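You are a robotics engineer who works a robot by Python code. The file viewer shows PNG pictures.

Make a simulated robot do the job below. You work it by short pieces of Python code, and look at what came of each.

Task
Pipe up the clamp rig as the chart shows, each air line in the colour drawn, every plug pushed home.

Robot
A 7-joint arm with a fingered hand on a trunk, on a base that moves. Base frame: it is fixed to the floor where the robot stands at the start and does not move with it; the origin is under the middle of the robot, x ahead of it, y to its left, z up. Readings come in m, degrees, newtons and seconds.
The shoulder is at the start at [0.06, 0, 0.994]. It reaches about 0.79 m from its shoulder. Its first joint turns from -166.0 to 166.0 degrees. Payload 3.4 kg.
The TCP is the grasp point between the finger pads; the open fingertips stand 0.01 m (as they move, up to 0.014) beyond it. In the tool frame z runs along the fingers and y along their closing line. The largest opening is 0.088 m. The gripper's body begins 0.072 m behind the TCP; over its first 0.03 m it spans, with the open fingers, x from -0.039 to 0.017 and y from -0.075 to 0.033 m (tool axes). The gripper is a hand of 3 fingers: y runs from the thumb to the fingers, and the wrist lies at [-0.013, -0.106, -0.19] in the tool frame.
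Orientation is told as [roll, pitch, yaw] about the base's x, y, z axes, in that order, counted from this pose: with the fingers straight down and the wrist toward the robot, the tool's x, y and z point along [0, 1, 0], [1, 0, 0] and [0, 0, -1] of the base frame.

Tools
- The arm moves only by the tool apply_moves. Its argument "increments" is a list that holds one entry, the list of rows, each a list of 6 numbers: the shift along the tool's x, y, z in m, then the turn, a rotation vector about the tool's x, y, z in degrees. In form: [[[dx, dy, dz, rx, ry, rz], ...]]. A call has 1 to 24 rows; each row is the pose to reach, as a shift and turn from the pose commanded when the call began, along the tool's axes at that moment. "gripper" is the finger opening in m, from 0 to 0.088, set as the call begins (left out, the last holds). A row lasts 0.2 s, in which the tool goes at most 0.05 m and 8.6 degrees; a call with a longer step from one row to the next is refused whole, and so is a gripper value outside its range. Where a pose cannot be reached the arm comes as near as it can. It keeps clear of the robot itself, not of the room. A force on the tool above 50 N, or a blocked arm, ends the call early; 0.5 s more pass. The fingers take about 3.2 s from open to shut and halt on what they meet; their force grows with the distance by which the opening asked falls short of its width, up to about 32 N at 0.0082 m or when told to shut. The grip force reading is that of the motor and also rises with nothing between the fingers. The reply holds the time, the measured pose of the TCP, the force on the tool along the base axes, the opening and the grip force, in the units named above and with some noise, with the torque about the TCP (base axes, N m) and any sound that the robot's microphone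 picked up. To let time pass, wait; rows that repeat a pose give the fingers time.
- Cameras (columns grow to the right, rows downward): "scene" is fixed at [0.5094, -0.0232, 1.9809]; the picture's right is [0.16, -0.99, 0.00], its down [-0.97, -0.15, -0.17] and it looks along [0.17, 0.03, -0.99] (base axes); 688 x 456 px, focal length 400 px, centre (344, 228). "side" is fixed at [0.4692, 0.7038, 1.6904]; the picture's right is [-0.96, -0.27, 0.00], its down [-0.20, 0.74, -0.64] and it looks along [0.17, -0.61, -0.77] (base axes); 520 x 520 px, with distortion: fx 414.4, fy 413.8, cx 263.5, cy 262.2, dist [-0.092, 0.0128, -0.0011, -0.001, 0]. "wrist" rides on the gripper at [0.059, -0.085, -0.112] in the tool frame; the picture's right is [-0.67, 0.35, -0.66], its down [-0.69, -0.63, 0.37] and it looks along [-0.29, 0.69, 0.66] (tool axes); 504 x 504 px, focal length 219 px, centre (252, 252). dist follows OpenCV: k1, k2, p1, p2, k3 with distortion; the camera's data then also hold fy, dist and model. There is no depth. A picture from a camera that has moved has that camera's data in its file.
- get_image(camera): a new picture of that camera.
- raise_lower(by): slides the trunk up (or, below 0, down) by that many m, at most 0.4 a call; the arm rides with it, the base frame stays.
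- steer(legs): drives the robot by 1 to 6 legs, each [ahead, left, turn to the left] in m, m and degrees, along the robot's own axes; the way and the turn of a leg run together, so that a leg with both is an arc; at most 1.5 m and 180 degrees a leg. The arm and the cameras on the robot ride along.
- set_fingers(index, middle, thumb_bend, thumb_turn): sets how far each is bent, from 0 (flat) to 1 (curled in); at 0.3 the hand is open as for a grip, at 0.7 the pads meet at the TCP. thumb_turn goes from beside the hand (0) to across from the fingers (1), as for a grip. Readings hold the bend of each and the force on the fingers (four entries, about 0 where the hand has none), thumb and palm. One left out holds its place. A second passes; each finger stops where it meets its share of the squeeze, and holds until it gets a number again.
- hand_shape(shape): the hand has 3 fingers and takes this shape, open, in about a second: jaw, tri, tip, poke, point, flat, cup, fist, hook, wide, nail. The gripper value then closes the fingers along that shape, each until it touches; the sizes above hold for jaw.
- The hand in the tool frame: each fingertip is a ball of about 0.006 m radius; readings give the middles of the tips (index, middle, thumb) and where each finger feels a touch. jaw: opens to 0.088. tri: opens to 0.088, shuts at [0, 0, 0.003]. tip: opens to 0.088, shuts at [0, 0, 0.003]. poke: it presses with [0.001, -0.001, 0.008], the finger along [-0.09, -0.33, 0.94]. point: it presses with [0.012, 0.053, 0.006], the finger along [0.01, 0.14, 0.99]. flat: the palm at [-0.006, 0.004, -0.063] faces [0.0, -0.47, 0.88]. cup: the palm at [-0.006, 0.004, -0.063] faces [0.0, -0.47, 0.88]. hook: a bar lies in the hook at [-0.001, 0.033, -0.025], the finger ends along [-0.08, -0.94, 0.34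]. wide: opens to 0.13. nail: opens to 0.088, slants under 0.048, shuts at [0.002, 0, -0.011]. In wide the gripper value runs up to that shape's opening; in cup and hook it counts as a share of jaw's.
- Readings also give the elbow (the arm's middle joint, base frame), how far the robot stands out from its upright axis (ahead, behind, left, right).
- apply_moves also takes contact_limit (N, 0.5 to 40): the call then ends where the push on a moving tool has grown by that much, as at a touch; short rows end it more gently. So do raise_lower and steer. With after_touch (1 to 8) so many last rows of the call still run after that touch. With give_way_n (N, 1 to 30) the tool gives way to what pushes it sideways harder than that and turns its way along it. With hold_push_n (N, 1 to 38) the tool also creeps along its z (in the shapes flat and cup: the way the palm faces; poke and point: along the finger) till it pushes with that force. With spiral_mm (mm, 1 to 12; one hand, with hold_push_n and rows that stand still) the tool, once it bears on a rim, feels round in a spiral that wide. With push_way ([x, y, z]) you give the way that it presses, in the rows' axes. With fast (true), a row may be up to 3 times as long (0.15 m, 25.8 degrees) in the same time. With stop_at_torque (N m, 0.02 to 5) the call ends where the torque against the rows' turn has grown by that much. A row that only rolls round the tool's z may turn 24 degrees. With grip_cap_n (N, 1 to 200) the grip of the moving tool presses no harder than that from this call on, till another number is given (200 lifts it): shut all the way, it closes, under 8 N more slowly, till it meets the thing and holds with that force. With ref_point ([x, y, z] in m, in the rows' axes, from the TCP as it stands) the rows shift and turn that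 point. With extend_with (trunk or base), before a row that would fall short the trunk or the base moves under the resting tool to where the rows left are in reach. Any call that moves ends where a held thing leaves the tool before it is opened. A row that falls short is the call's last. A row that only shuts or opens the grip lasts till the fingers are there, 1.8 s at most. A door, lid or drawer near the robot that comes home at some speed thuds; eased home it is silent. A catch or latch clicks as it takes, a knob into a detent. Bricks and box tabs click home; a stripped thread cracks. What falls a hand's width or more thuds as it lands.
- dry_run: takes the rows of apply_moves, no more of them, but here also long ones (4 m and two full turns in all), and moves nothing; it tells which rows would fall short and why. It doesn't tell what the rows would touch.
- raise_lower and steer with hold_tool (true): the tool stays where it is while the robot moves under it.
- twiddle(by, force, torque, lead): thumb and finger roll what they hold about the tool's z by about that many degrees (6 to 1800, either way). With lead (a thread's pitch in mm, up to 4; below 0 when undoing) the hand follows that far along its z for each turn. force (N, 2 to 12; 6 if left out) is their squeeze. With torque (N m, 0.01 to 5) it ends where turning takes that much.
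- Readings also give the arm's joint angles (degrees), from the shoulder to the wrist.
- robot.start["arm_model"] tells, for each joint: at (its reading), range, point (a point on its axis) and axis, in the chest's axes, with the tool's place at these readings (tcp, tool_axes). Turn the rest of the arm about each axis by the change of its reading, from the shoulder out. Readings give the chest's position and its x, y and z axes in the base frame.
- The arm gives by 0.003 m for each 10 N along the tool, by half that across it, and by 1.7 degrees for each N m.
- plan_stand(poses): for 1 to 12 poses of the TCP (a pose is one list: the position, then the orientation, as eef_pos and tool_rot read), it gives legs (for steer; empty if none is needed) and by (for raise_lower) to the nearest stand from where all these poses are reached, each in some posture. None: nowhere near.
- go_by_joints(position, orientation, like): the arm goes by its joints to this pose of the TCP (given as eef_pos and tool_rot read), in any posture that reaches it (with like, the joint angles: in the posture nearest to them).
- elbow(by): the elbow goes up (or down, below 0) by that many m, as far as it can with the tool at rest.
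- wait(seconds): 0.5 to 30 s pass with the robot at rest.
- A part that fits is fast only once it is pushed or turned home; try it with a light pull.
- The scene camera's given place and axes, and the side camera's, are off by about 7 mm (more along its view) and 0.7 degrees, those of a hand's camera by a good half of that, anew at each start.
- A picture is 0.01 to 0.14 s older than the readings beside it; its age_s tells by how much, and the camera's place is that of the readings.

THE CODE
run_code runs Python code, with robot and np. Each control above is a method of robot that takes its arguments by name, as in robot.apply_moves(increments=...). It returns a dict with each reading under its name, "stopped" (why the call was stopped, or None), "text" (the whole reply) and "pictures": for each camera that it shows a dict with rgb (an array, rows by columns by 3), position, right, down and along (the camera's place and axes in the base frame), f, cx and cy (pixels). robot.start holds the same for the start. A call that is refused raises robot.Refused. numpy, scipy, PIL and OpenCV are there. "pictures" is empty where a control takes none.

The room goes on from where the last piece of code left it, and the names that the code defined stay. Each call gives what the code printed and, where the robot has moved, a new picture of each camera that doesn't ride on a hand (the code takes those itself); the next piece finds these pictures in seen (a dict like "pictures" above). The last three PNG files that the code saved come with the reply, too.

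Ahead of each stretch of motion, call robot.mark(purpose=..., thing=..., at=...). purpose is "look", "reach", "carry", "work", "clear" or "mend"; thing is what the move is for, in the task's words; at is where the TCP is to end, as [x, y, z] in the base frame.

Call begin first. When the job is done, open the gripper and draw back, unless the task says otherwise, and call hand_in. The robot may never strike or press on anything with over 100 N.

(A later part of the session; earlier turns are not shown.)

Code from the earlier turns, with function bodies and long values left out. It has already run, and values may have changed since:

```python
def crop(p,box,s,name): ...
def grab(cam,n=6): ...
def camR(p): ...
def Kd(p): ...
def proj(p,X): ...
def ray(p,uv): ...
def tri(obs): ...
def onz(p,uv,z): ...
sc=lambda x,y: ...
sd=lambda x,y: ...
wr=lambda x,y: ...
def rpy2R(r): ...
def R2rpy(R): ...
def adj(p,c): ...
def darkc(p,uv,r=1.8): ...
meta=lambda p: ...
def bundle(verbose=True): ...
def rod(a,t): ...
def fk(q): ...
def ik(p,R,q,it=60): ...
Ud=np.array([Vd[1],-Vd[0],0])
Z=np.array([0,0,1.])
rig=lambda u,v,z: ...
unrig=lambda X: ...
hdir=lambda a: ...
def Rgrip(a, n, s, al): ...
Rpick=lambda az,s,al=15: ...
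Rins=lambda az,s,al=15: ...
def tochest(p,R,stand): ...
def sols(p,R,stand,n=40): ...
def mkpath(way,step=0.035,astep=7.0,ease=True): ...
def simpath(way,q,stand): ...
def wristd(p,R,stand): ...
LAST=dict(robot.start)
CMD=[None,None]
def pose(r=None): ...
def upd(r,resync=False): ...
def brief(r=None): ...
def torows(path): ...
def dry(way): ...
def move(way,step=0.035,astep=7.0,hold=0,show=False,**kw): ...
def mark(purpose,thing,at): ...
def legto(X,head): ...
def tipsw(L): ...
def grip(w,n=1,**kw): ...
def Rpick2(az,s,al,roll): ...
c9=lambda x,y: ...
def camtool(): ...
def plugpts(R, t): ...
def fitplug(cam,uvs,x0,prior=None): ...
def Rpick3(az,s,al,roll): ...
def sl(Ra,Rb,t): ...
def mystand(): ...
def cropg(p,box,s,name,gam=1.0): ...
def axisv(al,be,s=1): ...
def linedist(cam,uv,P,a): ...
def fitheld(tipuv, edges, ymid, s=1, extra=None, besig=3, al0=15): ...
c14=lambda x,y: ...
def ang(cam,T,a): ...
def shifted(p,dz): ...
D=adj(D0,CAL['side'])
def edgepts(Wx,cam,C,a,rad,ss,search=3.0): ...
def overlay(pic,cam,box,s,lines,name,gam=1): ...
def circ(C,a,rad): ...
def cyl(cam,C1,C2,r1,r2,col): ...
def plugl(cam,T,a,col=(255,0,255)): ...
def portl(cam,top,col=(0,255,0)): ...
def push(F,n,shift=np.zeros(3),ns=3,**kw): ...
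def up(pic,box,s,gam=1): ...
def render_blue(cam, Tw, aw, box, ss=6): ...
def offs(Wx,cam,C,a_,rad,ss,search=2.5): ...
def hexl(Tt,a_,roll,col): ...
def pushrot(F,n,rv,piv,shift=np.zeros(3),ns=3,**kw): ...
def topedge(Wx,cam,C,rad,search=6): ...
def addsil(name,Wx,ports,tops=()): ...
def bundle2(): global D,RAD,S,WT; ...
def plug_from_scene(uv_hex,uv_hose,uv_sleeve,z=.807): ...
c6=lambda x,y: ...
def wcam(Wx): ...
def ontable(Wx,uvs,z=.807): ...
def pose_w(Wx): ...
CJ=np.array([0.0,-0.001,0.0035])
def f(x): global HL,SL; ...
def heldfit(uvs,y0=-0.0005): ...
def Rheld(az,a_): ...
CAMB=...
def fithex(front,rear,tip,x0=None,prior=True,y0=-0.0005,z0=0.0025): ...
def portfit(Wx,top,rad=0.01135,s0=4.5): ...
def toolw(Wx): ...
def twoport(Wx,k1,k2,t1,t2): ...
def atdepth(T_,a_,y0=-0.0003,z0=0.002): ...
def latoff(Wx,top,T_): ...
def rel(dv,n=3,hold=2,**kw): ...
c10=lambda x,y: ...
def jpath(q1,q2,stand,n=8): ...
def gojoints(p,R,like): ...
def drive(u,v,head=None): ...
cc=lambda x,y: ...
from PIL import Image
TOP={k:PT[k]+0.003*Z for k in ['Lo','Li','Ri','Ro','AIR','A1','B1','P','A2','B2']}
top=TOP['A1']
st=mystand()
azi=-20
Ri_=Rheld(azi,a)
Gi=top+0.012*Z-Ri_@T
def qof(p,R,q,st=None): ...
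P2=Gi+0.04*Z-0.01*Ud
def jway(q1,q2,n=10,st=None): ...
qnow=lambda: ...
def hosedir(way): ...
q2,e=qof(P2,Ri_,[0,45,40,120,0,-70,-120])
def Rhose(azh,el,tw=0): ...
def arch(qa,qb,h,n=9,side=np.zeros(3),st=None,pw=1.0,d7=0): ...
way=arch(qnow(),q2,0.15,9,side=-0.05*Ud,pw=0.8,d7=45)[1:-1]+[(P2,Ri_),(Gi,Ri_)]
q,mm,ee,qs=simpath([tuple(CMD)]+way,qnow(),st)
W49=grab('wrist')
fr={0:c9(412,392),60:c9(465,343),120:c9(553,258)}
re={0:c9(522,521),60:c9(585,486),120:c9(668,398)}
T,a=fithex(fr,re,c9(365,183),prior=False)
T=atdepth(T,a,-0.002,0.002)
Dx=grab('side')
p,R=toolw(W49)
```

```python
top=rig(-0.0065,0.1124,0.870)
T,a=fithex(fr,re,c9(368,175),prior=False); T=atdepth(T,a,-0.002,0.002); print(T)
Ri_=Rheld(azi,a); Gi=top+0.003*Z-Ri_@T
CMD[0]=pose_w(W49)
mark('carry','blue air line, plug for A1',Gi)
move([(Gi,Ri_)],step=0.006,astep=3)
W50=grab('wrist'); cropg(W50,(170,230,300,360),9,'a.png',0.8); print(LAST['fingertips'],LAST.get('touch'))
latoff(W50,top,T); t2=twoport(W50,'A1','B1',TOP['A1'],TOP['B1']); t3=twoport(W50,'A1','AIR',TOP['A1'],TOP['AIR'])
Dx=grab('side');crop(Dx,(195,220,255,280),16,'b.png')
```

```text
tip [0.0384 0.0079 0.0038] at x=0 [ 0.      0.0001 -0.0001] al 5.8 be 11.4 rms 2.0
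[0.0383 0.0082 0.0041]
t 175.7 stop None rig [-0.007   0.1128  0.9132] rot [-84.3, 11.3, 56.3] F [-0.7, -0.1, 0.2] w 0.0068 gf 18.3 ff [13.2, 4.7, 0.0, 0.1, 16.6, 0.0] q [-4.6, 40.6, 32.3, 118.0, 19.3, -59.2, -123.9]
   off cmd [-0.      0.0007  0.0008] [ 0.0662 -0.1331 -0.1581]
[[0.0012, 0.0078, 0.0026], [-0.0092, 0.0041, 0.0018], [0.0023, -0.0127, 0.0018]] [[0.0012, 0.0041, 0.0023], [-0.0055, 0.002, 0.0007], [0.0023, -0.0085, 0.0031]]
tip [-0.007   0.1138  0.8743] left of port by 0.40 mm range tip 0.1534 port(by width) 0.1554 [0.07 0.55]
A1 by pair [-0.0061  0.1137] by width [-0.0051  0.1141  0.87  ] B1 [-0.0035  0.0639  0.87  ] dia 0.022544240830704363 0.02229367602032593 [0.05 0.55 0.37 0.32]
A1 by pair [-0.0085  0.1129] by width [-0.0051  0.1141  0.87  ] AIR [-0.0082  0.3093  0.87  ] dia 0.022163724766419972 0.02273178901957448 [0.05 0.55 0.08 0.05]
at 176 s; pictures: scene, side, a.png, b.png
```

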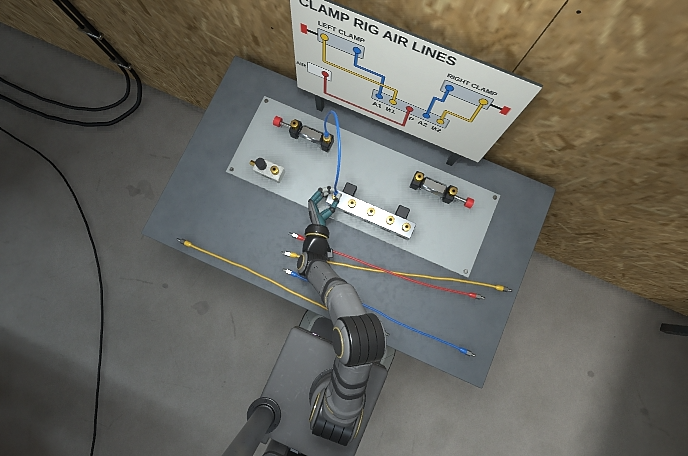

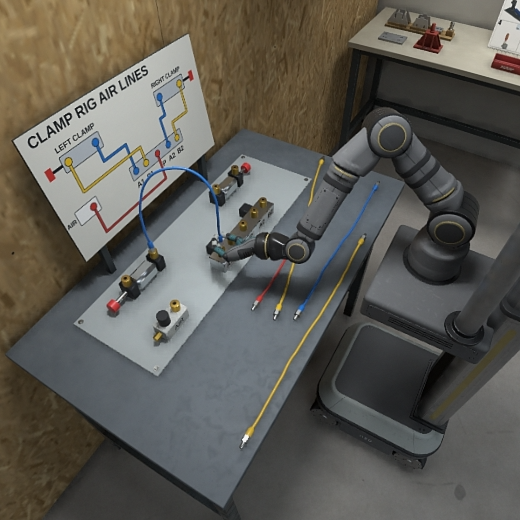

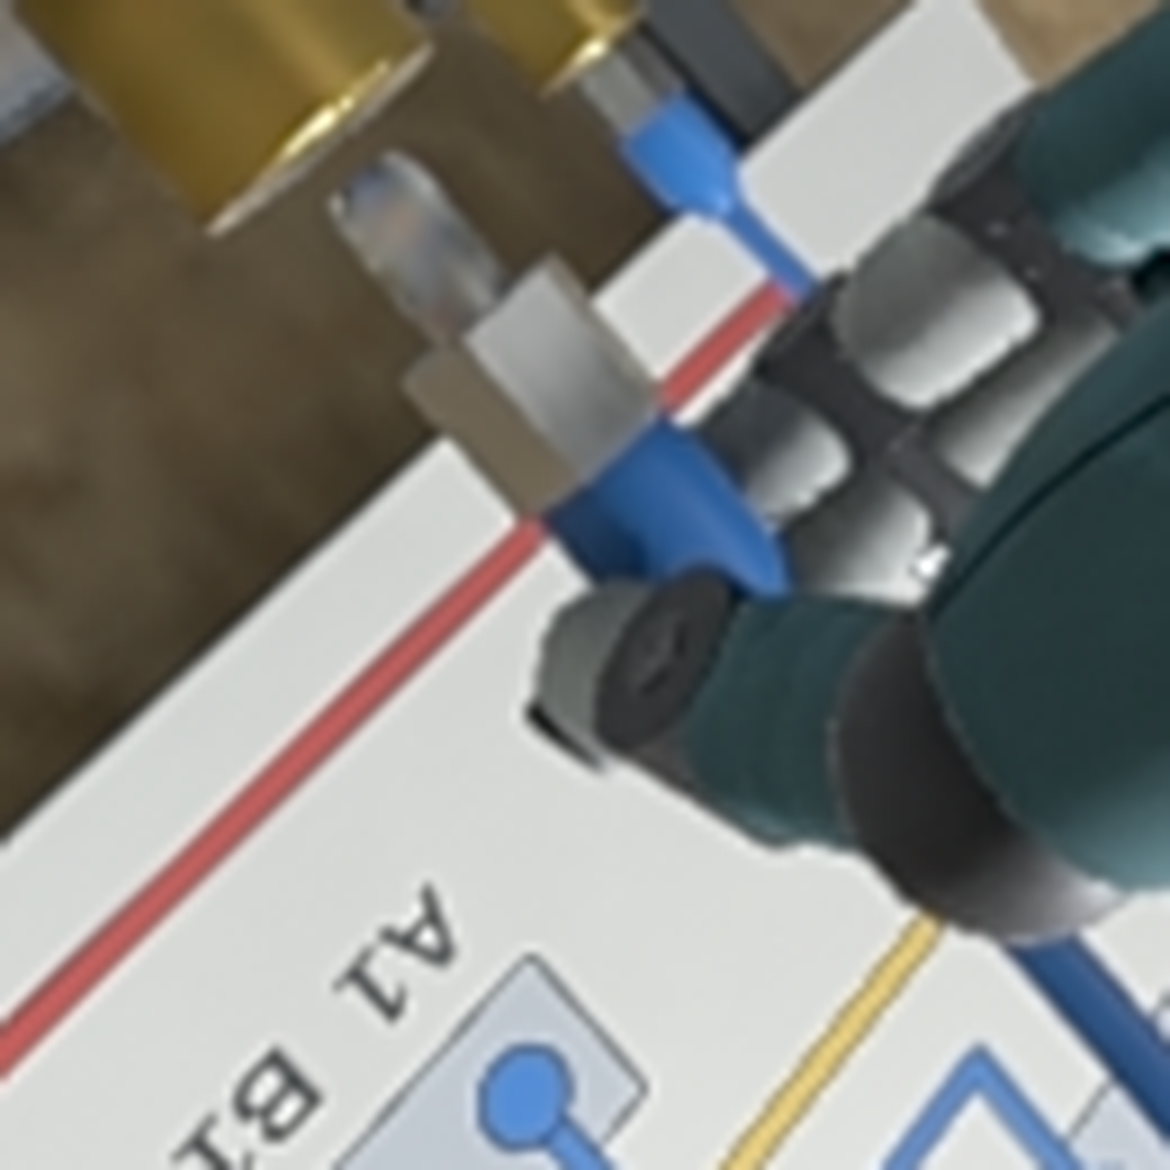

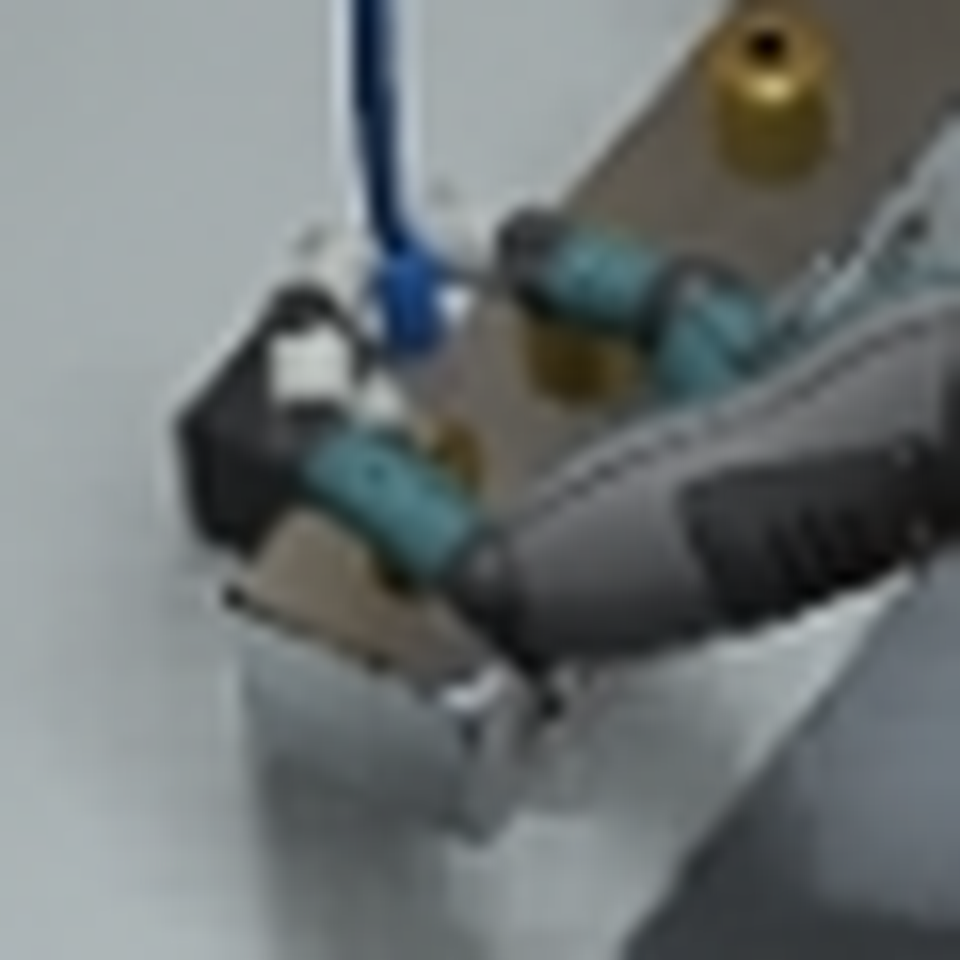

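```python
fr={0:c9(400,383),60:c9(463,340),120:c9(555,255)}; re={0:c9(520,522),60:c9(580,486),120:c9(668,398)}
T,a=fithex(fr,re,c9(362,178),prior=False); T=atdepth(T,a,-0.002,0.002); print(T)
lat,dr,a1=latoff(W50,top,T)
mark('work','blue air line, plug into A1',CMD[0]-0.017*Z)
shift=0.002*hdir(a1)-lat*hdir(a1+90)
push(4,7,shift,1)
W51=grab('wrist'); cropg(W51,(170,215,300,345),9,'a.png',0.8); latoff(W51,top,T)
```

```text
tip [0.039  0.0071 0.0029] at x=0 [ 0.     -0.0011 -0.0008] al 5.4 be 11.8 rms 2.05
[0.0388 0.0082 0.0043]
tip [-0.0069  0.1137  0.8738] left of port by 0.28 mm range tip 0.1535 port(by width) 0.1554 [0.07 0.55]
t 177.4 stop None rig [-0.0046  0.1131  0.9064] rot [-84.3, 11.3, 56.3] F [0.3, -0.1, 1.9] w 0.0067 gf 17.9 ff [13.0, 5.2, 0.0, 0.0, 16.8, 0.0] q [-5.1, 42.3, 31.6, 116.9, 18.6, -59.8, -123.8]
  meanF [-0.32, 0.21, 0.03] touch [[0.0004, 0.0057, 0.0015], [-0.0063, 0.0024, 0.0011], [0.0028, -0.0106, 0.003]] | []
tip [-0.0043  0.1145  0.8652] left of port by -0.00 mm range tip 0.1535 port(by width) 0.1526 [0.08 0.49]
at 178 s; pictures: scene, side, a.png
```

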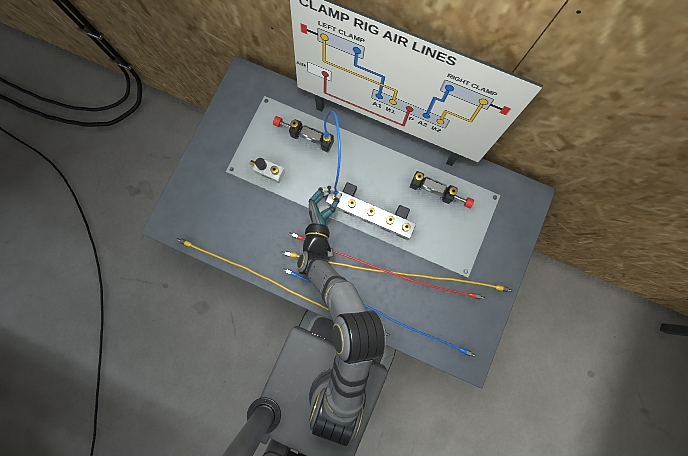

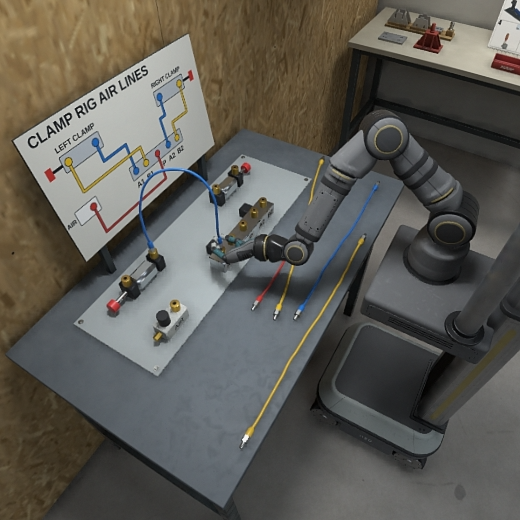

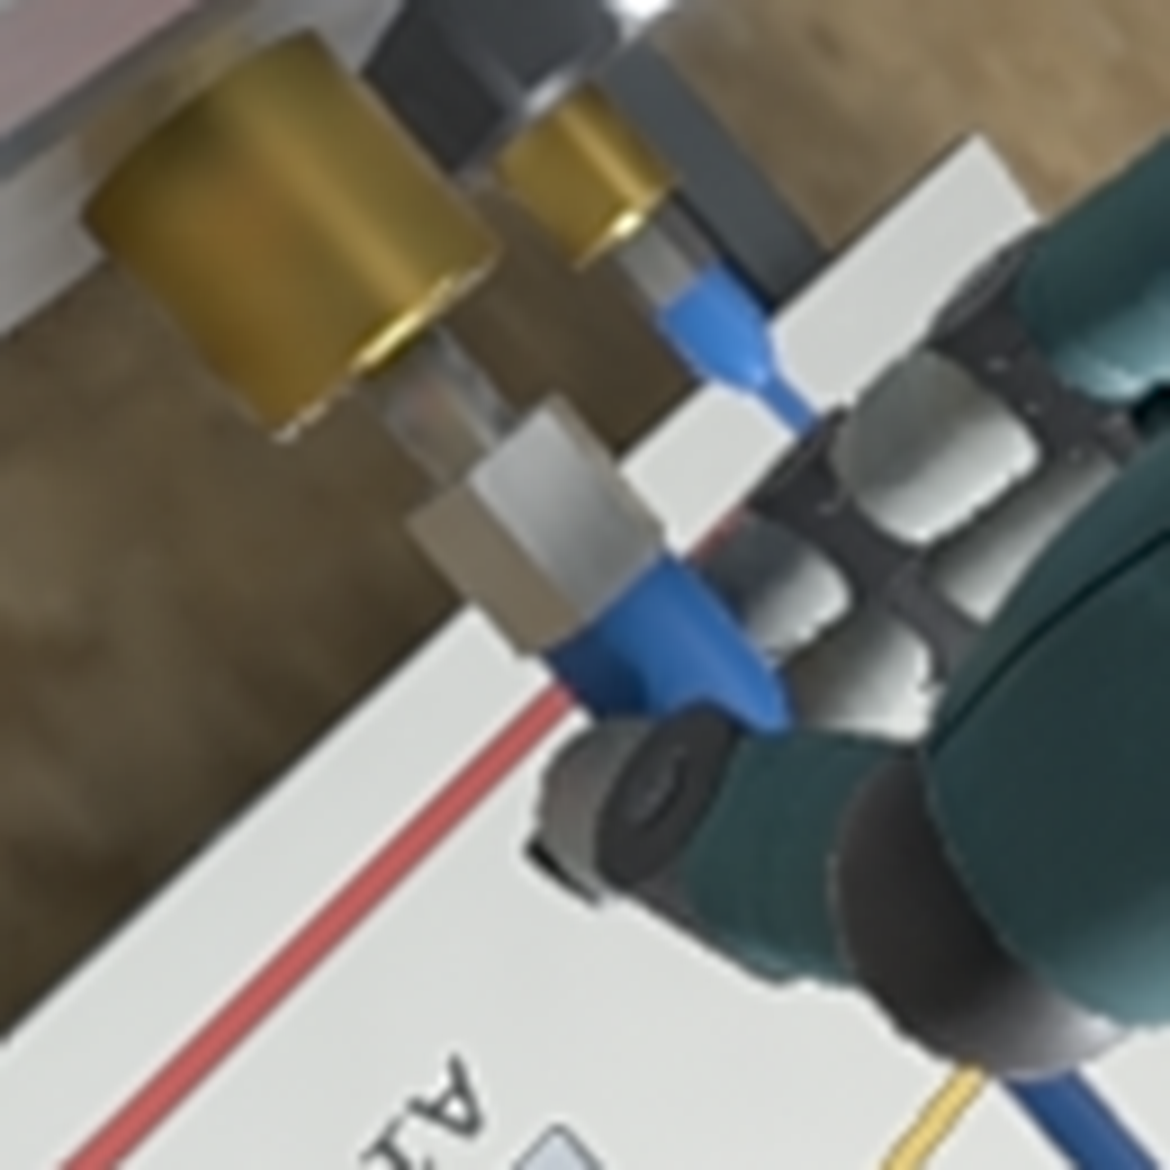

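```python
push(12,7)
W52=grab('wrist'); cropg(W52,(170,215,300,345),9,'a.png',0.8); print(LAST['fingertips'])
```

```text
t 179.4 stop None rig [-0.0045  0.1141  0.9008] rot [-84.5, 11.3, 56.3] F [-0.4, 0.0, 8.3] w 0.0066 gf 18.0 ff [13.1, 7.0, 0.0, 0.0, 17.6, 0.0] q [-5.5, 43.6, 31.1, 116.5, 17.8, -60.6, -123.5]
  meanF [-0.17, 0.06, 5.51] touch [[0.0008, 0.005, 0.0017], [-0.0067, 0.0019, 0.0018], [0.0016, -0.01, 0.0031]] | []
[[0.0012, 0.0078, 0.0026], [-0.0092, 0.0041, 0.0018], [0.0023, -0.0127, 0.0018]]
at 179 s; pictures: scene, side, a.png
```

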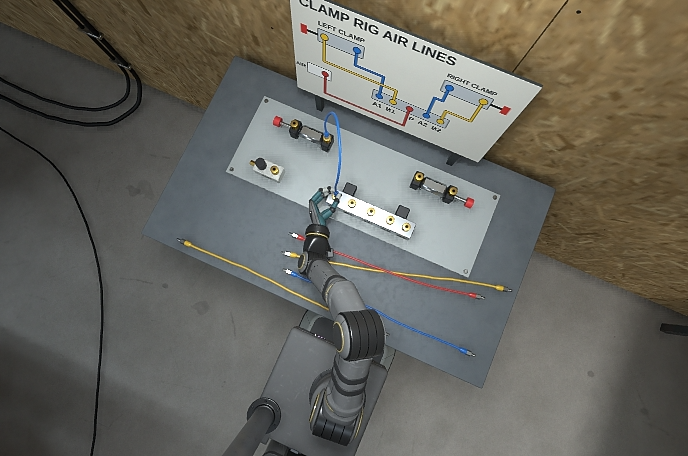

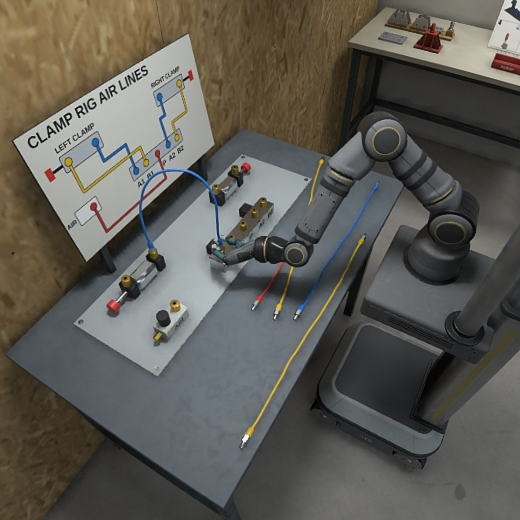

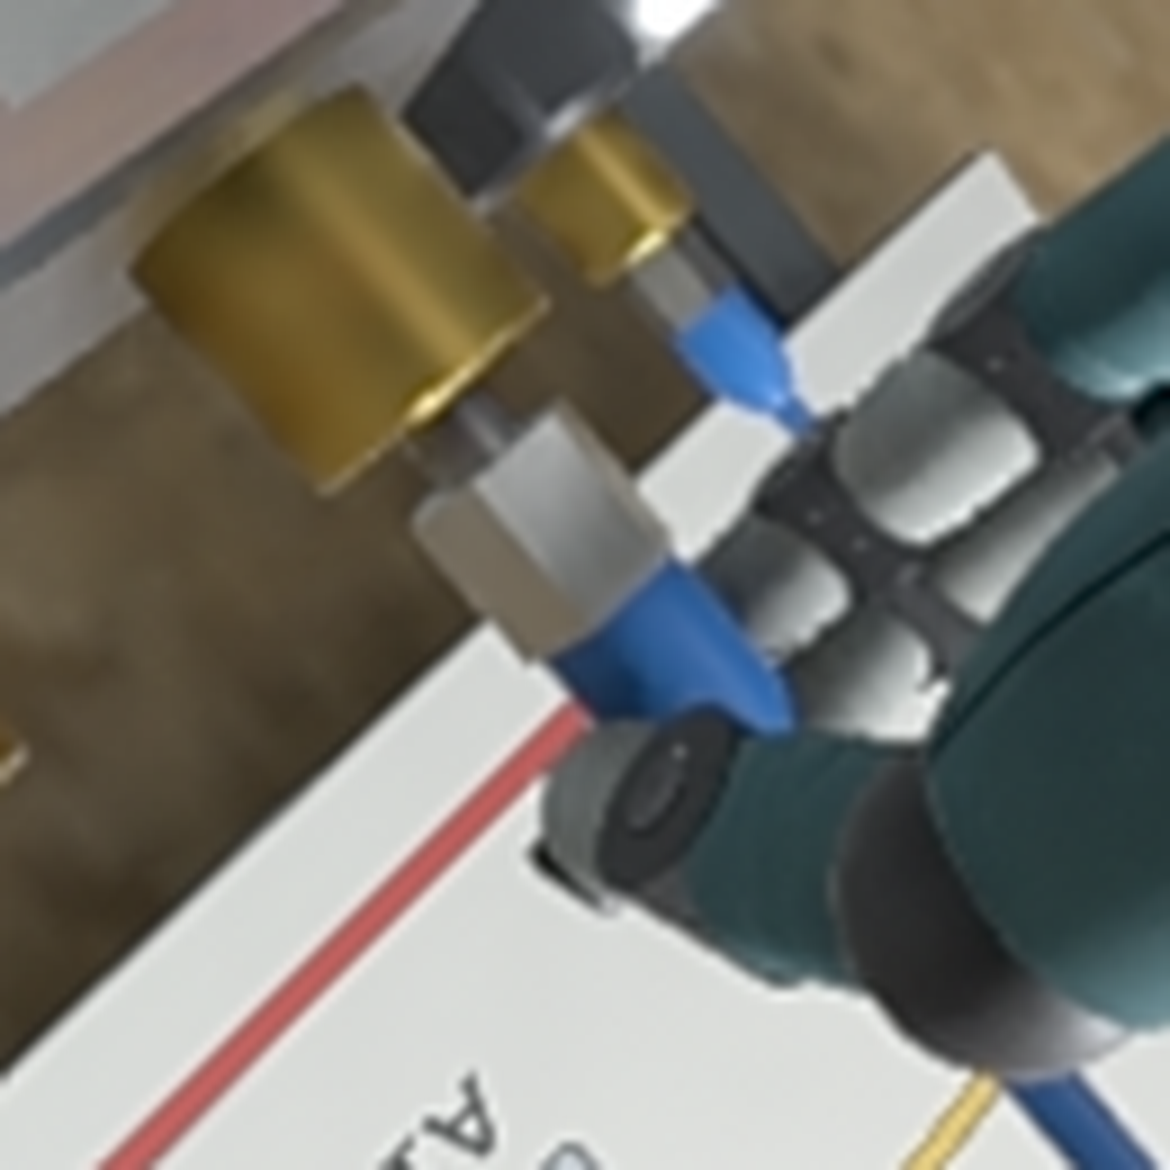

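```python
push(21,10,grip_cap_n=24)
W53=grab('wrist'); cropg(W53,(170,215,300,345),9,'a.png',0.8); print(LAST['fingertips'])
```

```text
t 181.7 stop None rig [-0.0053  0.115   0.8921] rot [-84.8, 10.9, 56.3] F [0.0, 2.2, 17.5] w 0.0048 gf 24.0 ff [16.6, 8.1, 0.0, 0.1, 23.8, 0.0] q [-6.2, 45.5, 30.5, 115.8, 16.8, -62.1, -123.1]
  meanF [0.88, 1.63, 13.95] touch [[0.005, 0.0048, 0.0029], [-0.0084, 0.0005, 0.0017], [-0.0004, -0.0105, 0.0026]] | ['heard: snap']
[[0.0057, 0.0071, 0.0029], [-0.0102, 0.0045, 0.0022], [-0.0005, -0.0122, 0.0021]]
at 182 s; pictures: scene, side, a.png
```

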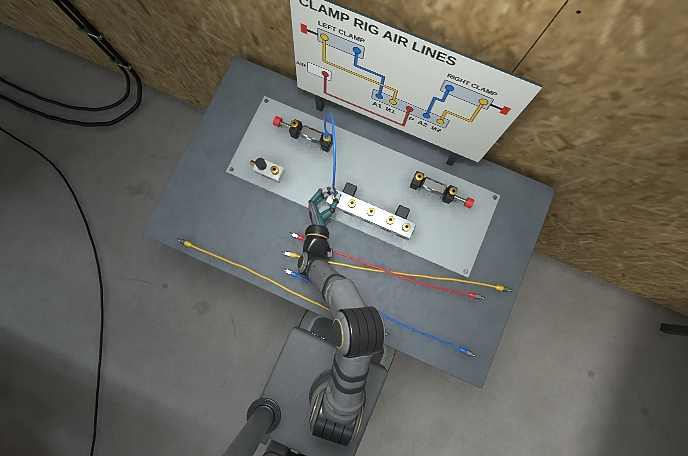

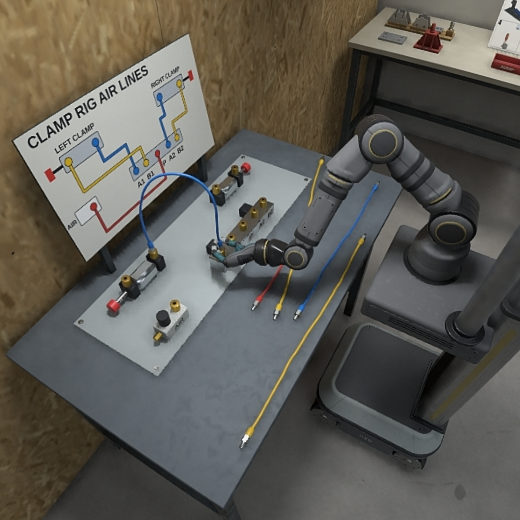

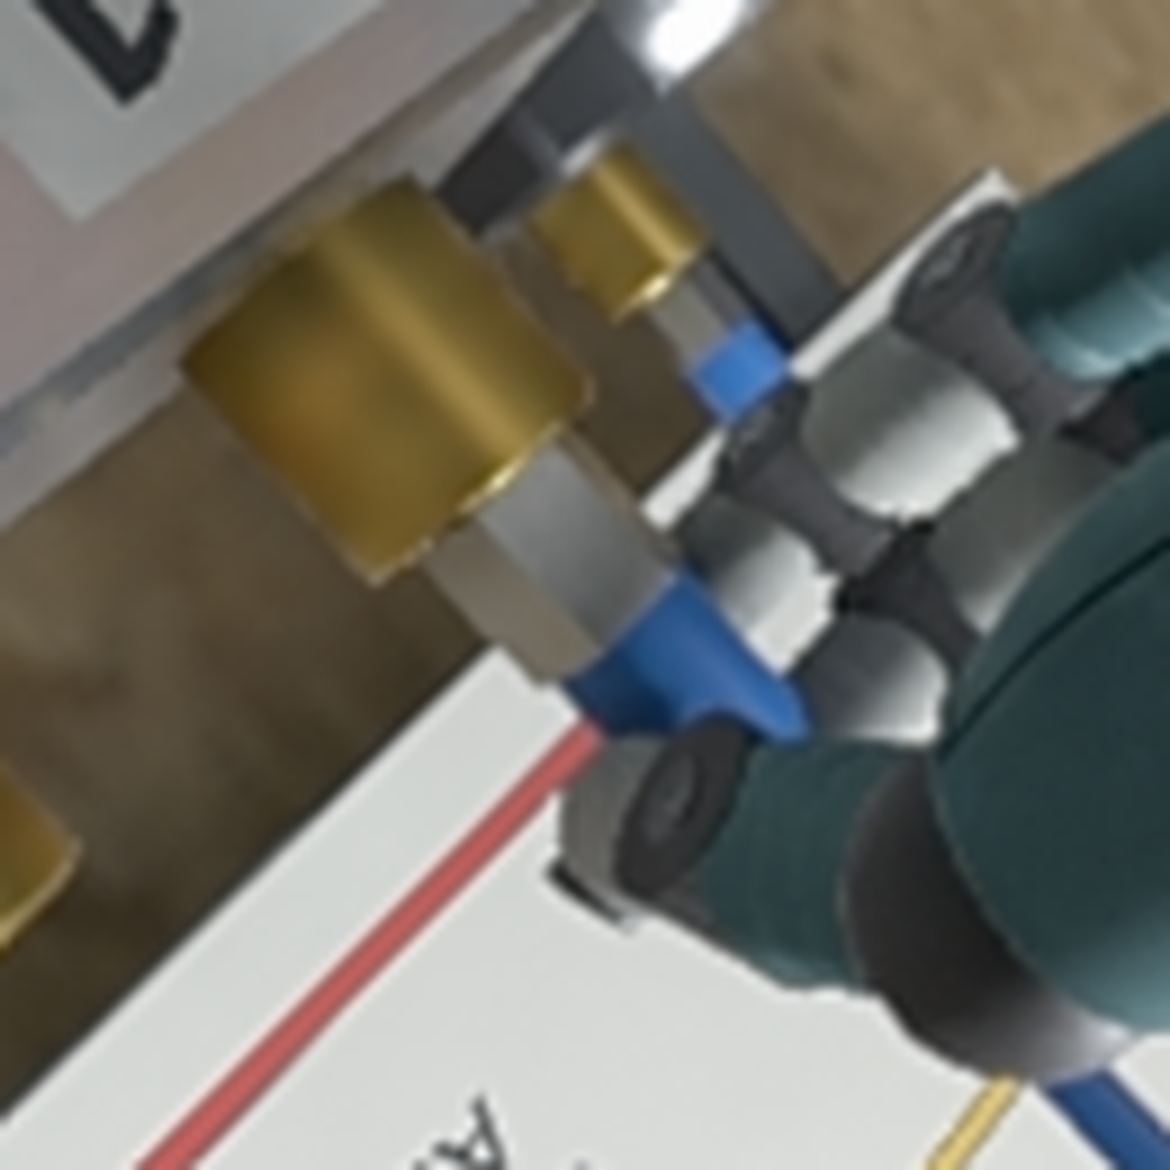

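```python
mark('work','blue air line, light pull at A1',CMD[0]+0.005*Z)
rel(0.017*Z)
W54=grab('wrist'); cropg(W54,(170,215,300,345),9,'a.png',0.8)
c3=lambda x,y:(130+x/3,100+y/3)
sh,az=plug_from_scene(c3(474,514),c3(525,537),c3(492,522))
```

```text
t 183.4 stop None rig [-0.0039  0.112   0.8995] rot [-84.0, 11.5, 56.5] F [-0.9, 0.0, -7.4] w 0.0043 gf 23.4 ff [16.1, 7.7, 0.0, 0.0, 24.0, 0.0] q [-5.7, 42.8, 30.8, 116.8, 18.2, -59.9, -123.2]
  meanF [-0.97, 1.01, -9.78] []
shoulder [-0.2575  0.1603  0.807 ] az 89.97004202858409
at 183 s; pictures: scene, side, a.png
```

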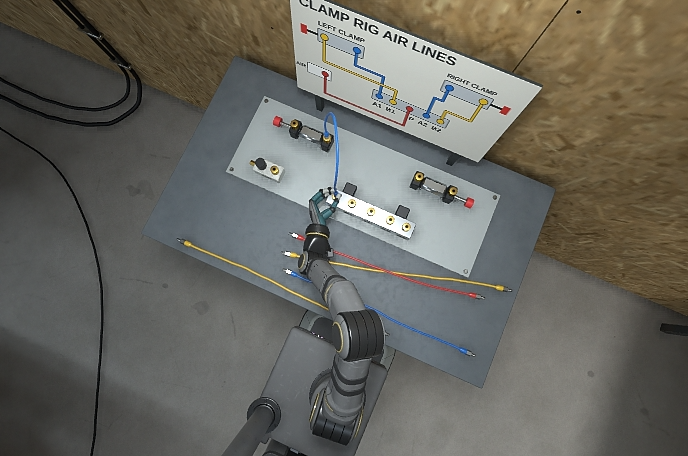

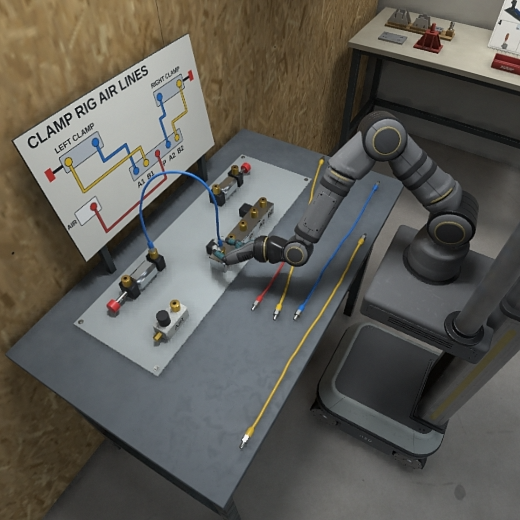

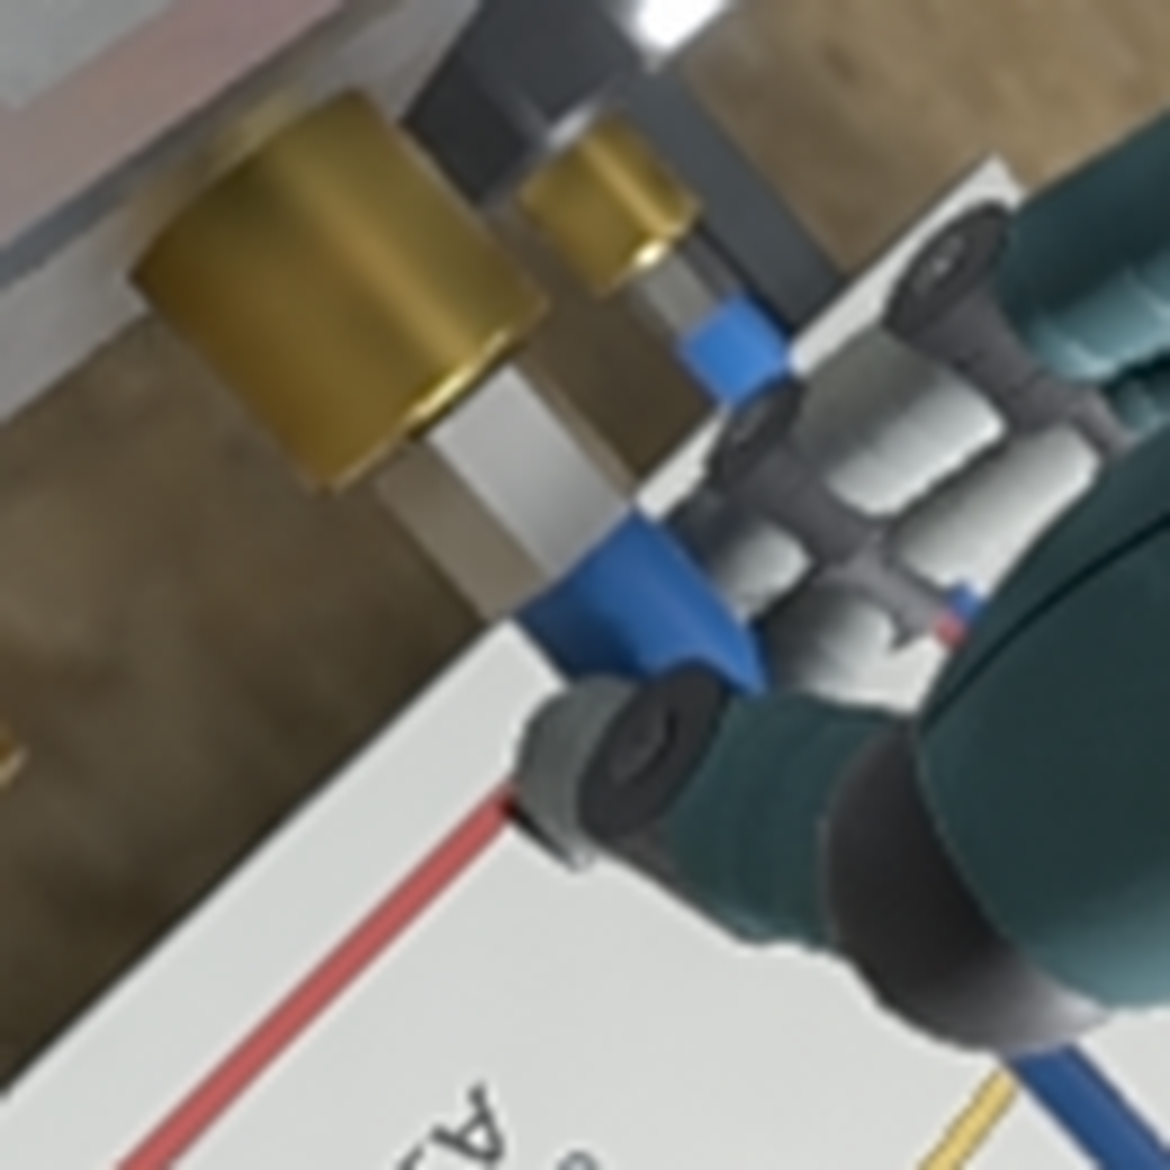

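```python
CMD[0]=pose()[0]-0.002*Z
p,R=CMD
Rg=Rpick2(az,1,1,0); G=sh-.0225*hdir(az)-Rg@CJ; G[2]=0.8115; H=G+0.035*Z
B=p-0.04*hdir(azi)+0.01*Z
way=[(B,R),(rig(-0.14,0.14,0.945),sl(R,Rg,0.35)),(rig(-0.23,0.14,0.91),sl(R,Rg,0.85)),(H,Rg)]
hosedir(way)
q,mm,ee,qs=simpath([tuple(CMD)]+way,qnow(),mystand()); print(qs.round(),mm,ee); print(dry(way)['text'])
a=axisv(3,0); T=np.array([0.0365,0,0.004])
for azi2 in (5,-5,-15):
    Ri2=Rheld(azi2,a); Gi2=TOP['Ri']+0.012*Z-Ri2@T
    w2=[(G,Rg),(G+0.05*Z,Rg),(rig(-0.12,0.02,0.97),sl(Rg,Ri2,0.4)),(rig(0.06,-0.07,1.0),sl(Rg,Ri2,0.9)),(Gi2+0.04*Z,Ri2),(Gi2,Ri2)]
    q_,mm,ee,qs=simpath(w2,q,mystand()); print(azi2,q_.round(),mm,ee,unrig(Gi2-0.028*Z+CAMB@Ri2.T).min(0),unrig(Gi2-0.028*Z+CAMB@Ri2.T).max(0))
```

```text
[-0.042  0.126  0.908] hose az 44.0 el 77.0 camz 0.86
[-0.14   0.14   0.945] hose az -49.0 el 57.0 camz 0.935
[-0.23  0.14  0.91] hose az -81.0 el 11.0 camz 0.988
[-0.257  0.138  0.846] hose az -90.0 el -1.0 camz 0.95
[[  -8.   39.   34.  124.   25.  -65. -124.]
 [  -9.   36.   39.  126.   34.  -67. -121.]
 [  -9.   33.   43.  127.   43.  -68. -119.]
 [  -9.   30.   47.  128.   50.  -68. -117.]
 [  -8.   28.   50.  128.   58.  -67. -114.]
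 [  -7.   26.   53.  127.   64.  -67. -111.]
 [  -6.   25.   56.  127.   70.  -67. -108.]
 [  -5.   23.   58.  127.   75.  -67. -105.]
 [  -4.   22.   60.  127.   80.  -66. -101.]
 [  -3.   21.   62.  127.   85.  -65.  -97.]
 [  -1.   20.   64.  127.   89.  -64.  -93.]
 [   1.   19.   66.  128.   93.  -62.  -89.]
 [   3.   18.   68.  129.   97.  -59.  -84.]
 [   5.   16.   69.  130.  100.  -57.  -79.]
 [   7.   15.   71.  132.  102.  -53.  -74.]
 [   5.   19.   68.  135.   99.  -52.  -63.]
 [   1.   24.   63.  137.   92.  -50.  -51.]] 9.857365691239323 0.00010060613510383723
every row is in reach
fingertips at the last pose, as now bent (base frame): [[0.543, 0.136, 0.847], [0.537, 0.127, 0.848], [0.524, 0.142, 0.85]]
5 [ 26.  58.  21.  81. -75. -54. -56.] 1.926167609570001 0.00019321383611776692 [ 0.0043 -0.2103  0.821 ] [ 0.0445 -0.1713  0.8576]
-5 [ 31.  58.  32.  89. -60. -45. -73.] 4.5043664457772365 0.0001659153753189749 [-0.0121 -0.1885  0.821 ] [ 0.0274 -0.1487  0.8576]
-15 [ 34.  59.  40.  94. -39. -42. -96.] 7.344123417576867 0.00017725220729046854 [-0.0238 -0.1636  0.821 ] [ 0.0139 -0.1241  0.8576]
at 183 s; pictures: scene, side
```

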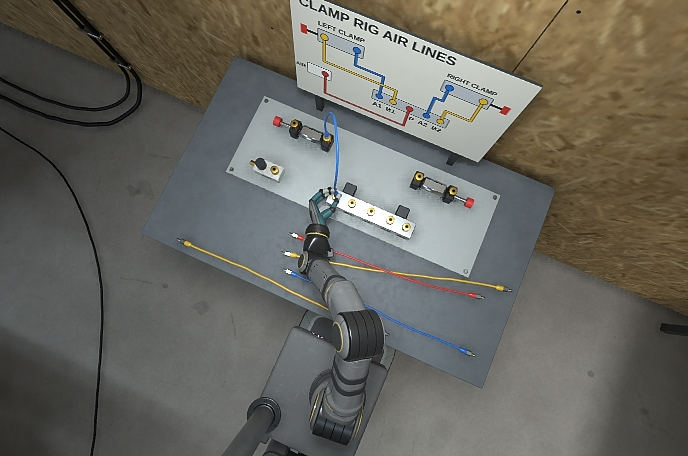

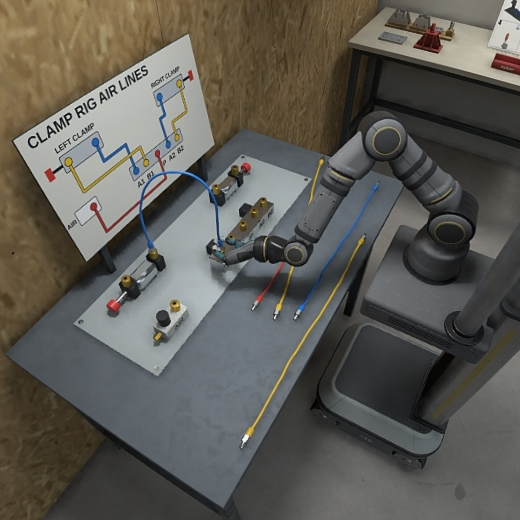

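```python
mark('clear','blue air line, plug in A1',B)
grip(0.032,1,grip_cap_n=10)
mark('reach','second blue air line, plug for the right clamp',H)
move(way)
W55=grab('wrist'); cropg(W55,(150,230,280,360),9,'a.png',0.8)
```

```text
t 184.9 stop None rig [-0.0061  0.113   0.901 ] rot [-84.1, 11.5, 56.5] F [-0.2, -0.2, 0.9] w 0.0336 gf 0.0 ff [0.1, 0.1, 0.1, 0.0, 0.0, 0.0] q [-5.7, 42.7, 30.8, 116.9, 18.2, -59.9, -123.2]
  tips [[0.005, 0.0217, 0.0025], [-0.0092, 0.0222, 0.0029], [0.0005, -0.0235, 0.0017]] touch None
t 189.2 stop None rig [-0.2572  0.1381  0.85  ] rot [1.1, 0.1, -14.5] F [0.0, -0.2, 0.4] w 0.0339 gf 0.1 ff [0.0, 0.0, 0.0, 0.1, 0.0, 0.0] q [0.5, 21.1, 61.9, 136.9, 94.6, -47.7, -52.4]
   off cmd [-0.0005  0.0006  0.0035] [0.122  0.0716 0.2051]
at 189 s; pictures: scene, side, a.png
```

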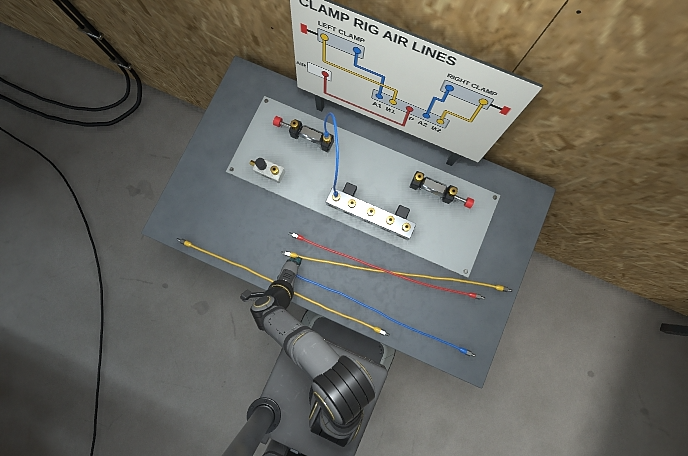

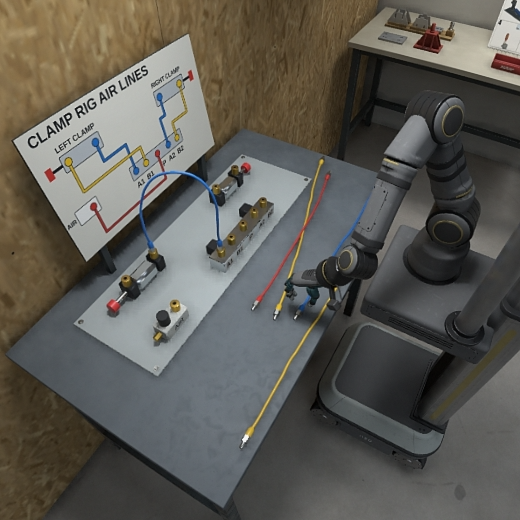

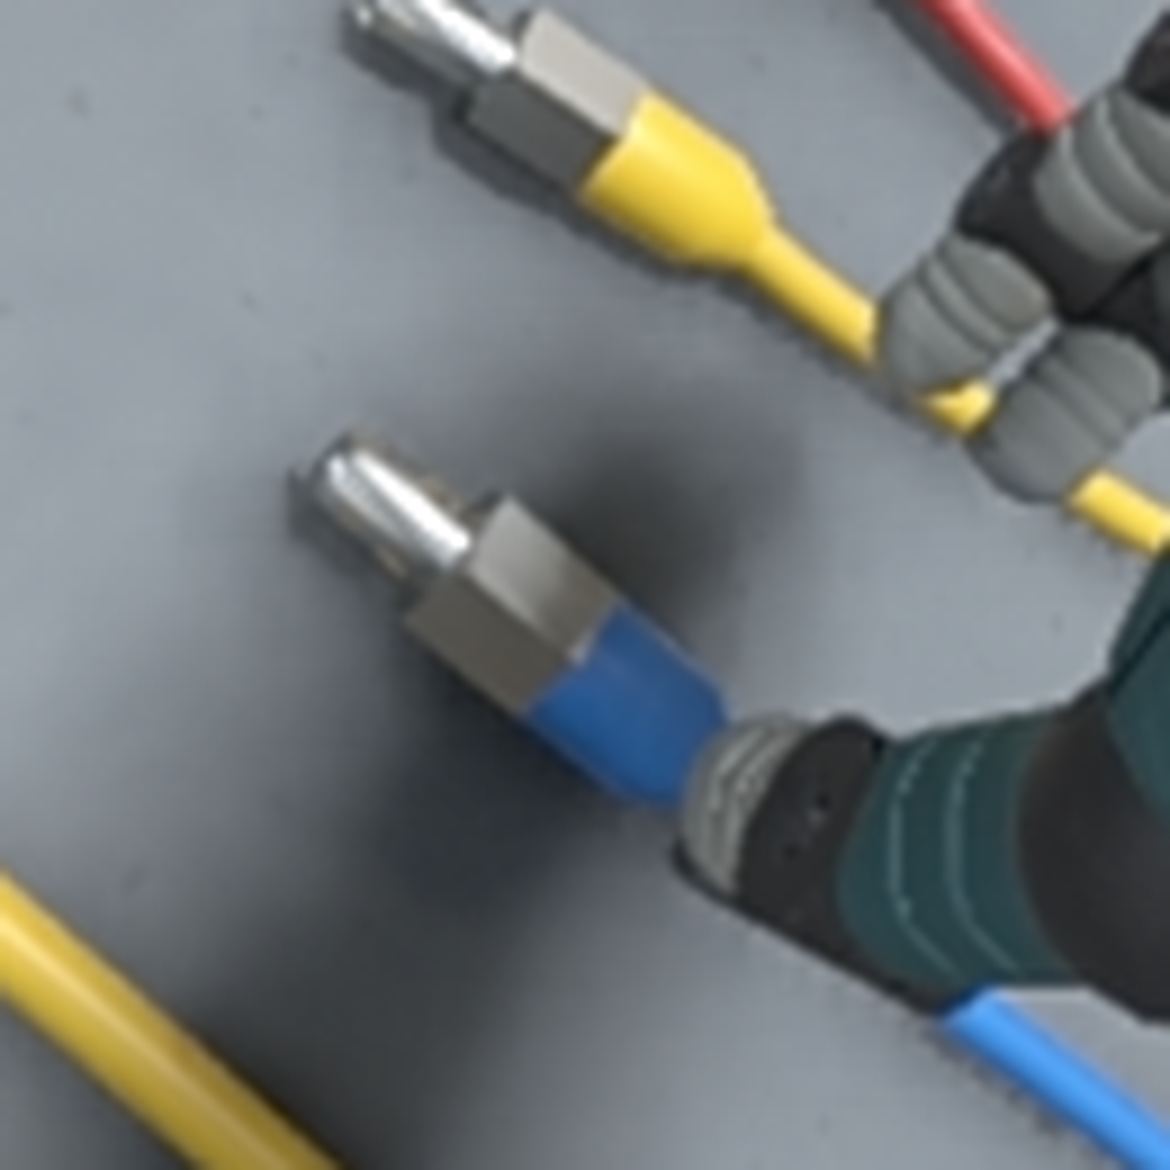

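```python
def descend(Wx,uvs,thing,al=1,xs=0.022,op=0.024,dy=0.0,roll=0):
    sh_,az_=ontable(Wx,uvs)
    pw=pose_w(Wx); pw[2]=toolw(Wx)[0][2]; print('cmd-meas',CMD[0]-pw); CMD[0]=pw
    Rg_=Rpick2(az_,1,al,roll); G_=sh_-xs*hdir(az_)-Rg_@CJ+dy*Rg_[:,1]; G_[2]=0.8115
    mark('reach',thing,G_)
    move([(G_+0.014*Z,Rg_),(G_,Rg_)],step=0.012,gripper=op)
    push(3,4)
    return sh_,az_
sh,az=descend(W55,[cc(405,622),cc(460,567),cc(508,495),cc(524,720),cc(580,666),cc(627,598),cc(328,452)],'second blue air line, plug for the right clamp')
W56=grab('wrist'); cropg(W56,(170,230,300,360),9,'a.png',0.8)
p,R=toolw(W56); print(R.T@(sh-p))
```

```text
shoulder [0.5391 0.1491 0.8071] axis [ 0.2379  0.9713 -0.0046] eul [179.0257   0.2615  76.2358] rms 0.6938696713692509
rig [-0.2568  0.1557  0.8071] az 90.91100565935736
cmd-meas [ 0.0007 -0.0007 -0.0043]
t 190.8 stop None rig [-0.2543  0.1343  0.8124] rot [1.1, 0.2, -14.0] F [-0.2, 0.0, 0.4] w 0.0218 gf 0.1 ff [0.0, 0.0, 0.0, 0.0, 0.0, 0.1] q [-5.4, 30.1, 54.1, 137.4, 81.9, -50.6, -43.1]
   off cmd [0.0012 0.0004 0.0009] [ 0.1451  0.1702 -0.236 ]
t 191.9 stop None rig [-0.2544  0.1334  0.81  ] rot [1.2, 0.0, -14.0] F [-0.1, -0.5, 3.5] w 0.0226 gf 0.1 ff [1.4, 1.7, 0.0, 0.0, 0.7, 0.0] q [-5.8, 30.6, 53.7, 137.3, 81.1, -50.9, -42.6]
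  meanF [-0.02, -0.2, 1.2] touch [[0.0082, 0.0186, 0.0107], [-0.011, 0.0162, 0.0105], [0.0035, -0.022, 0.0095]] | []
[ 0.0224 -0.0009  0.0032]
at 192 s; pictures: scene, side, a.png
```

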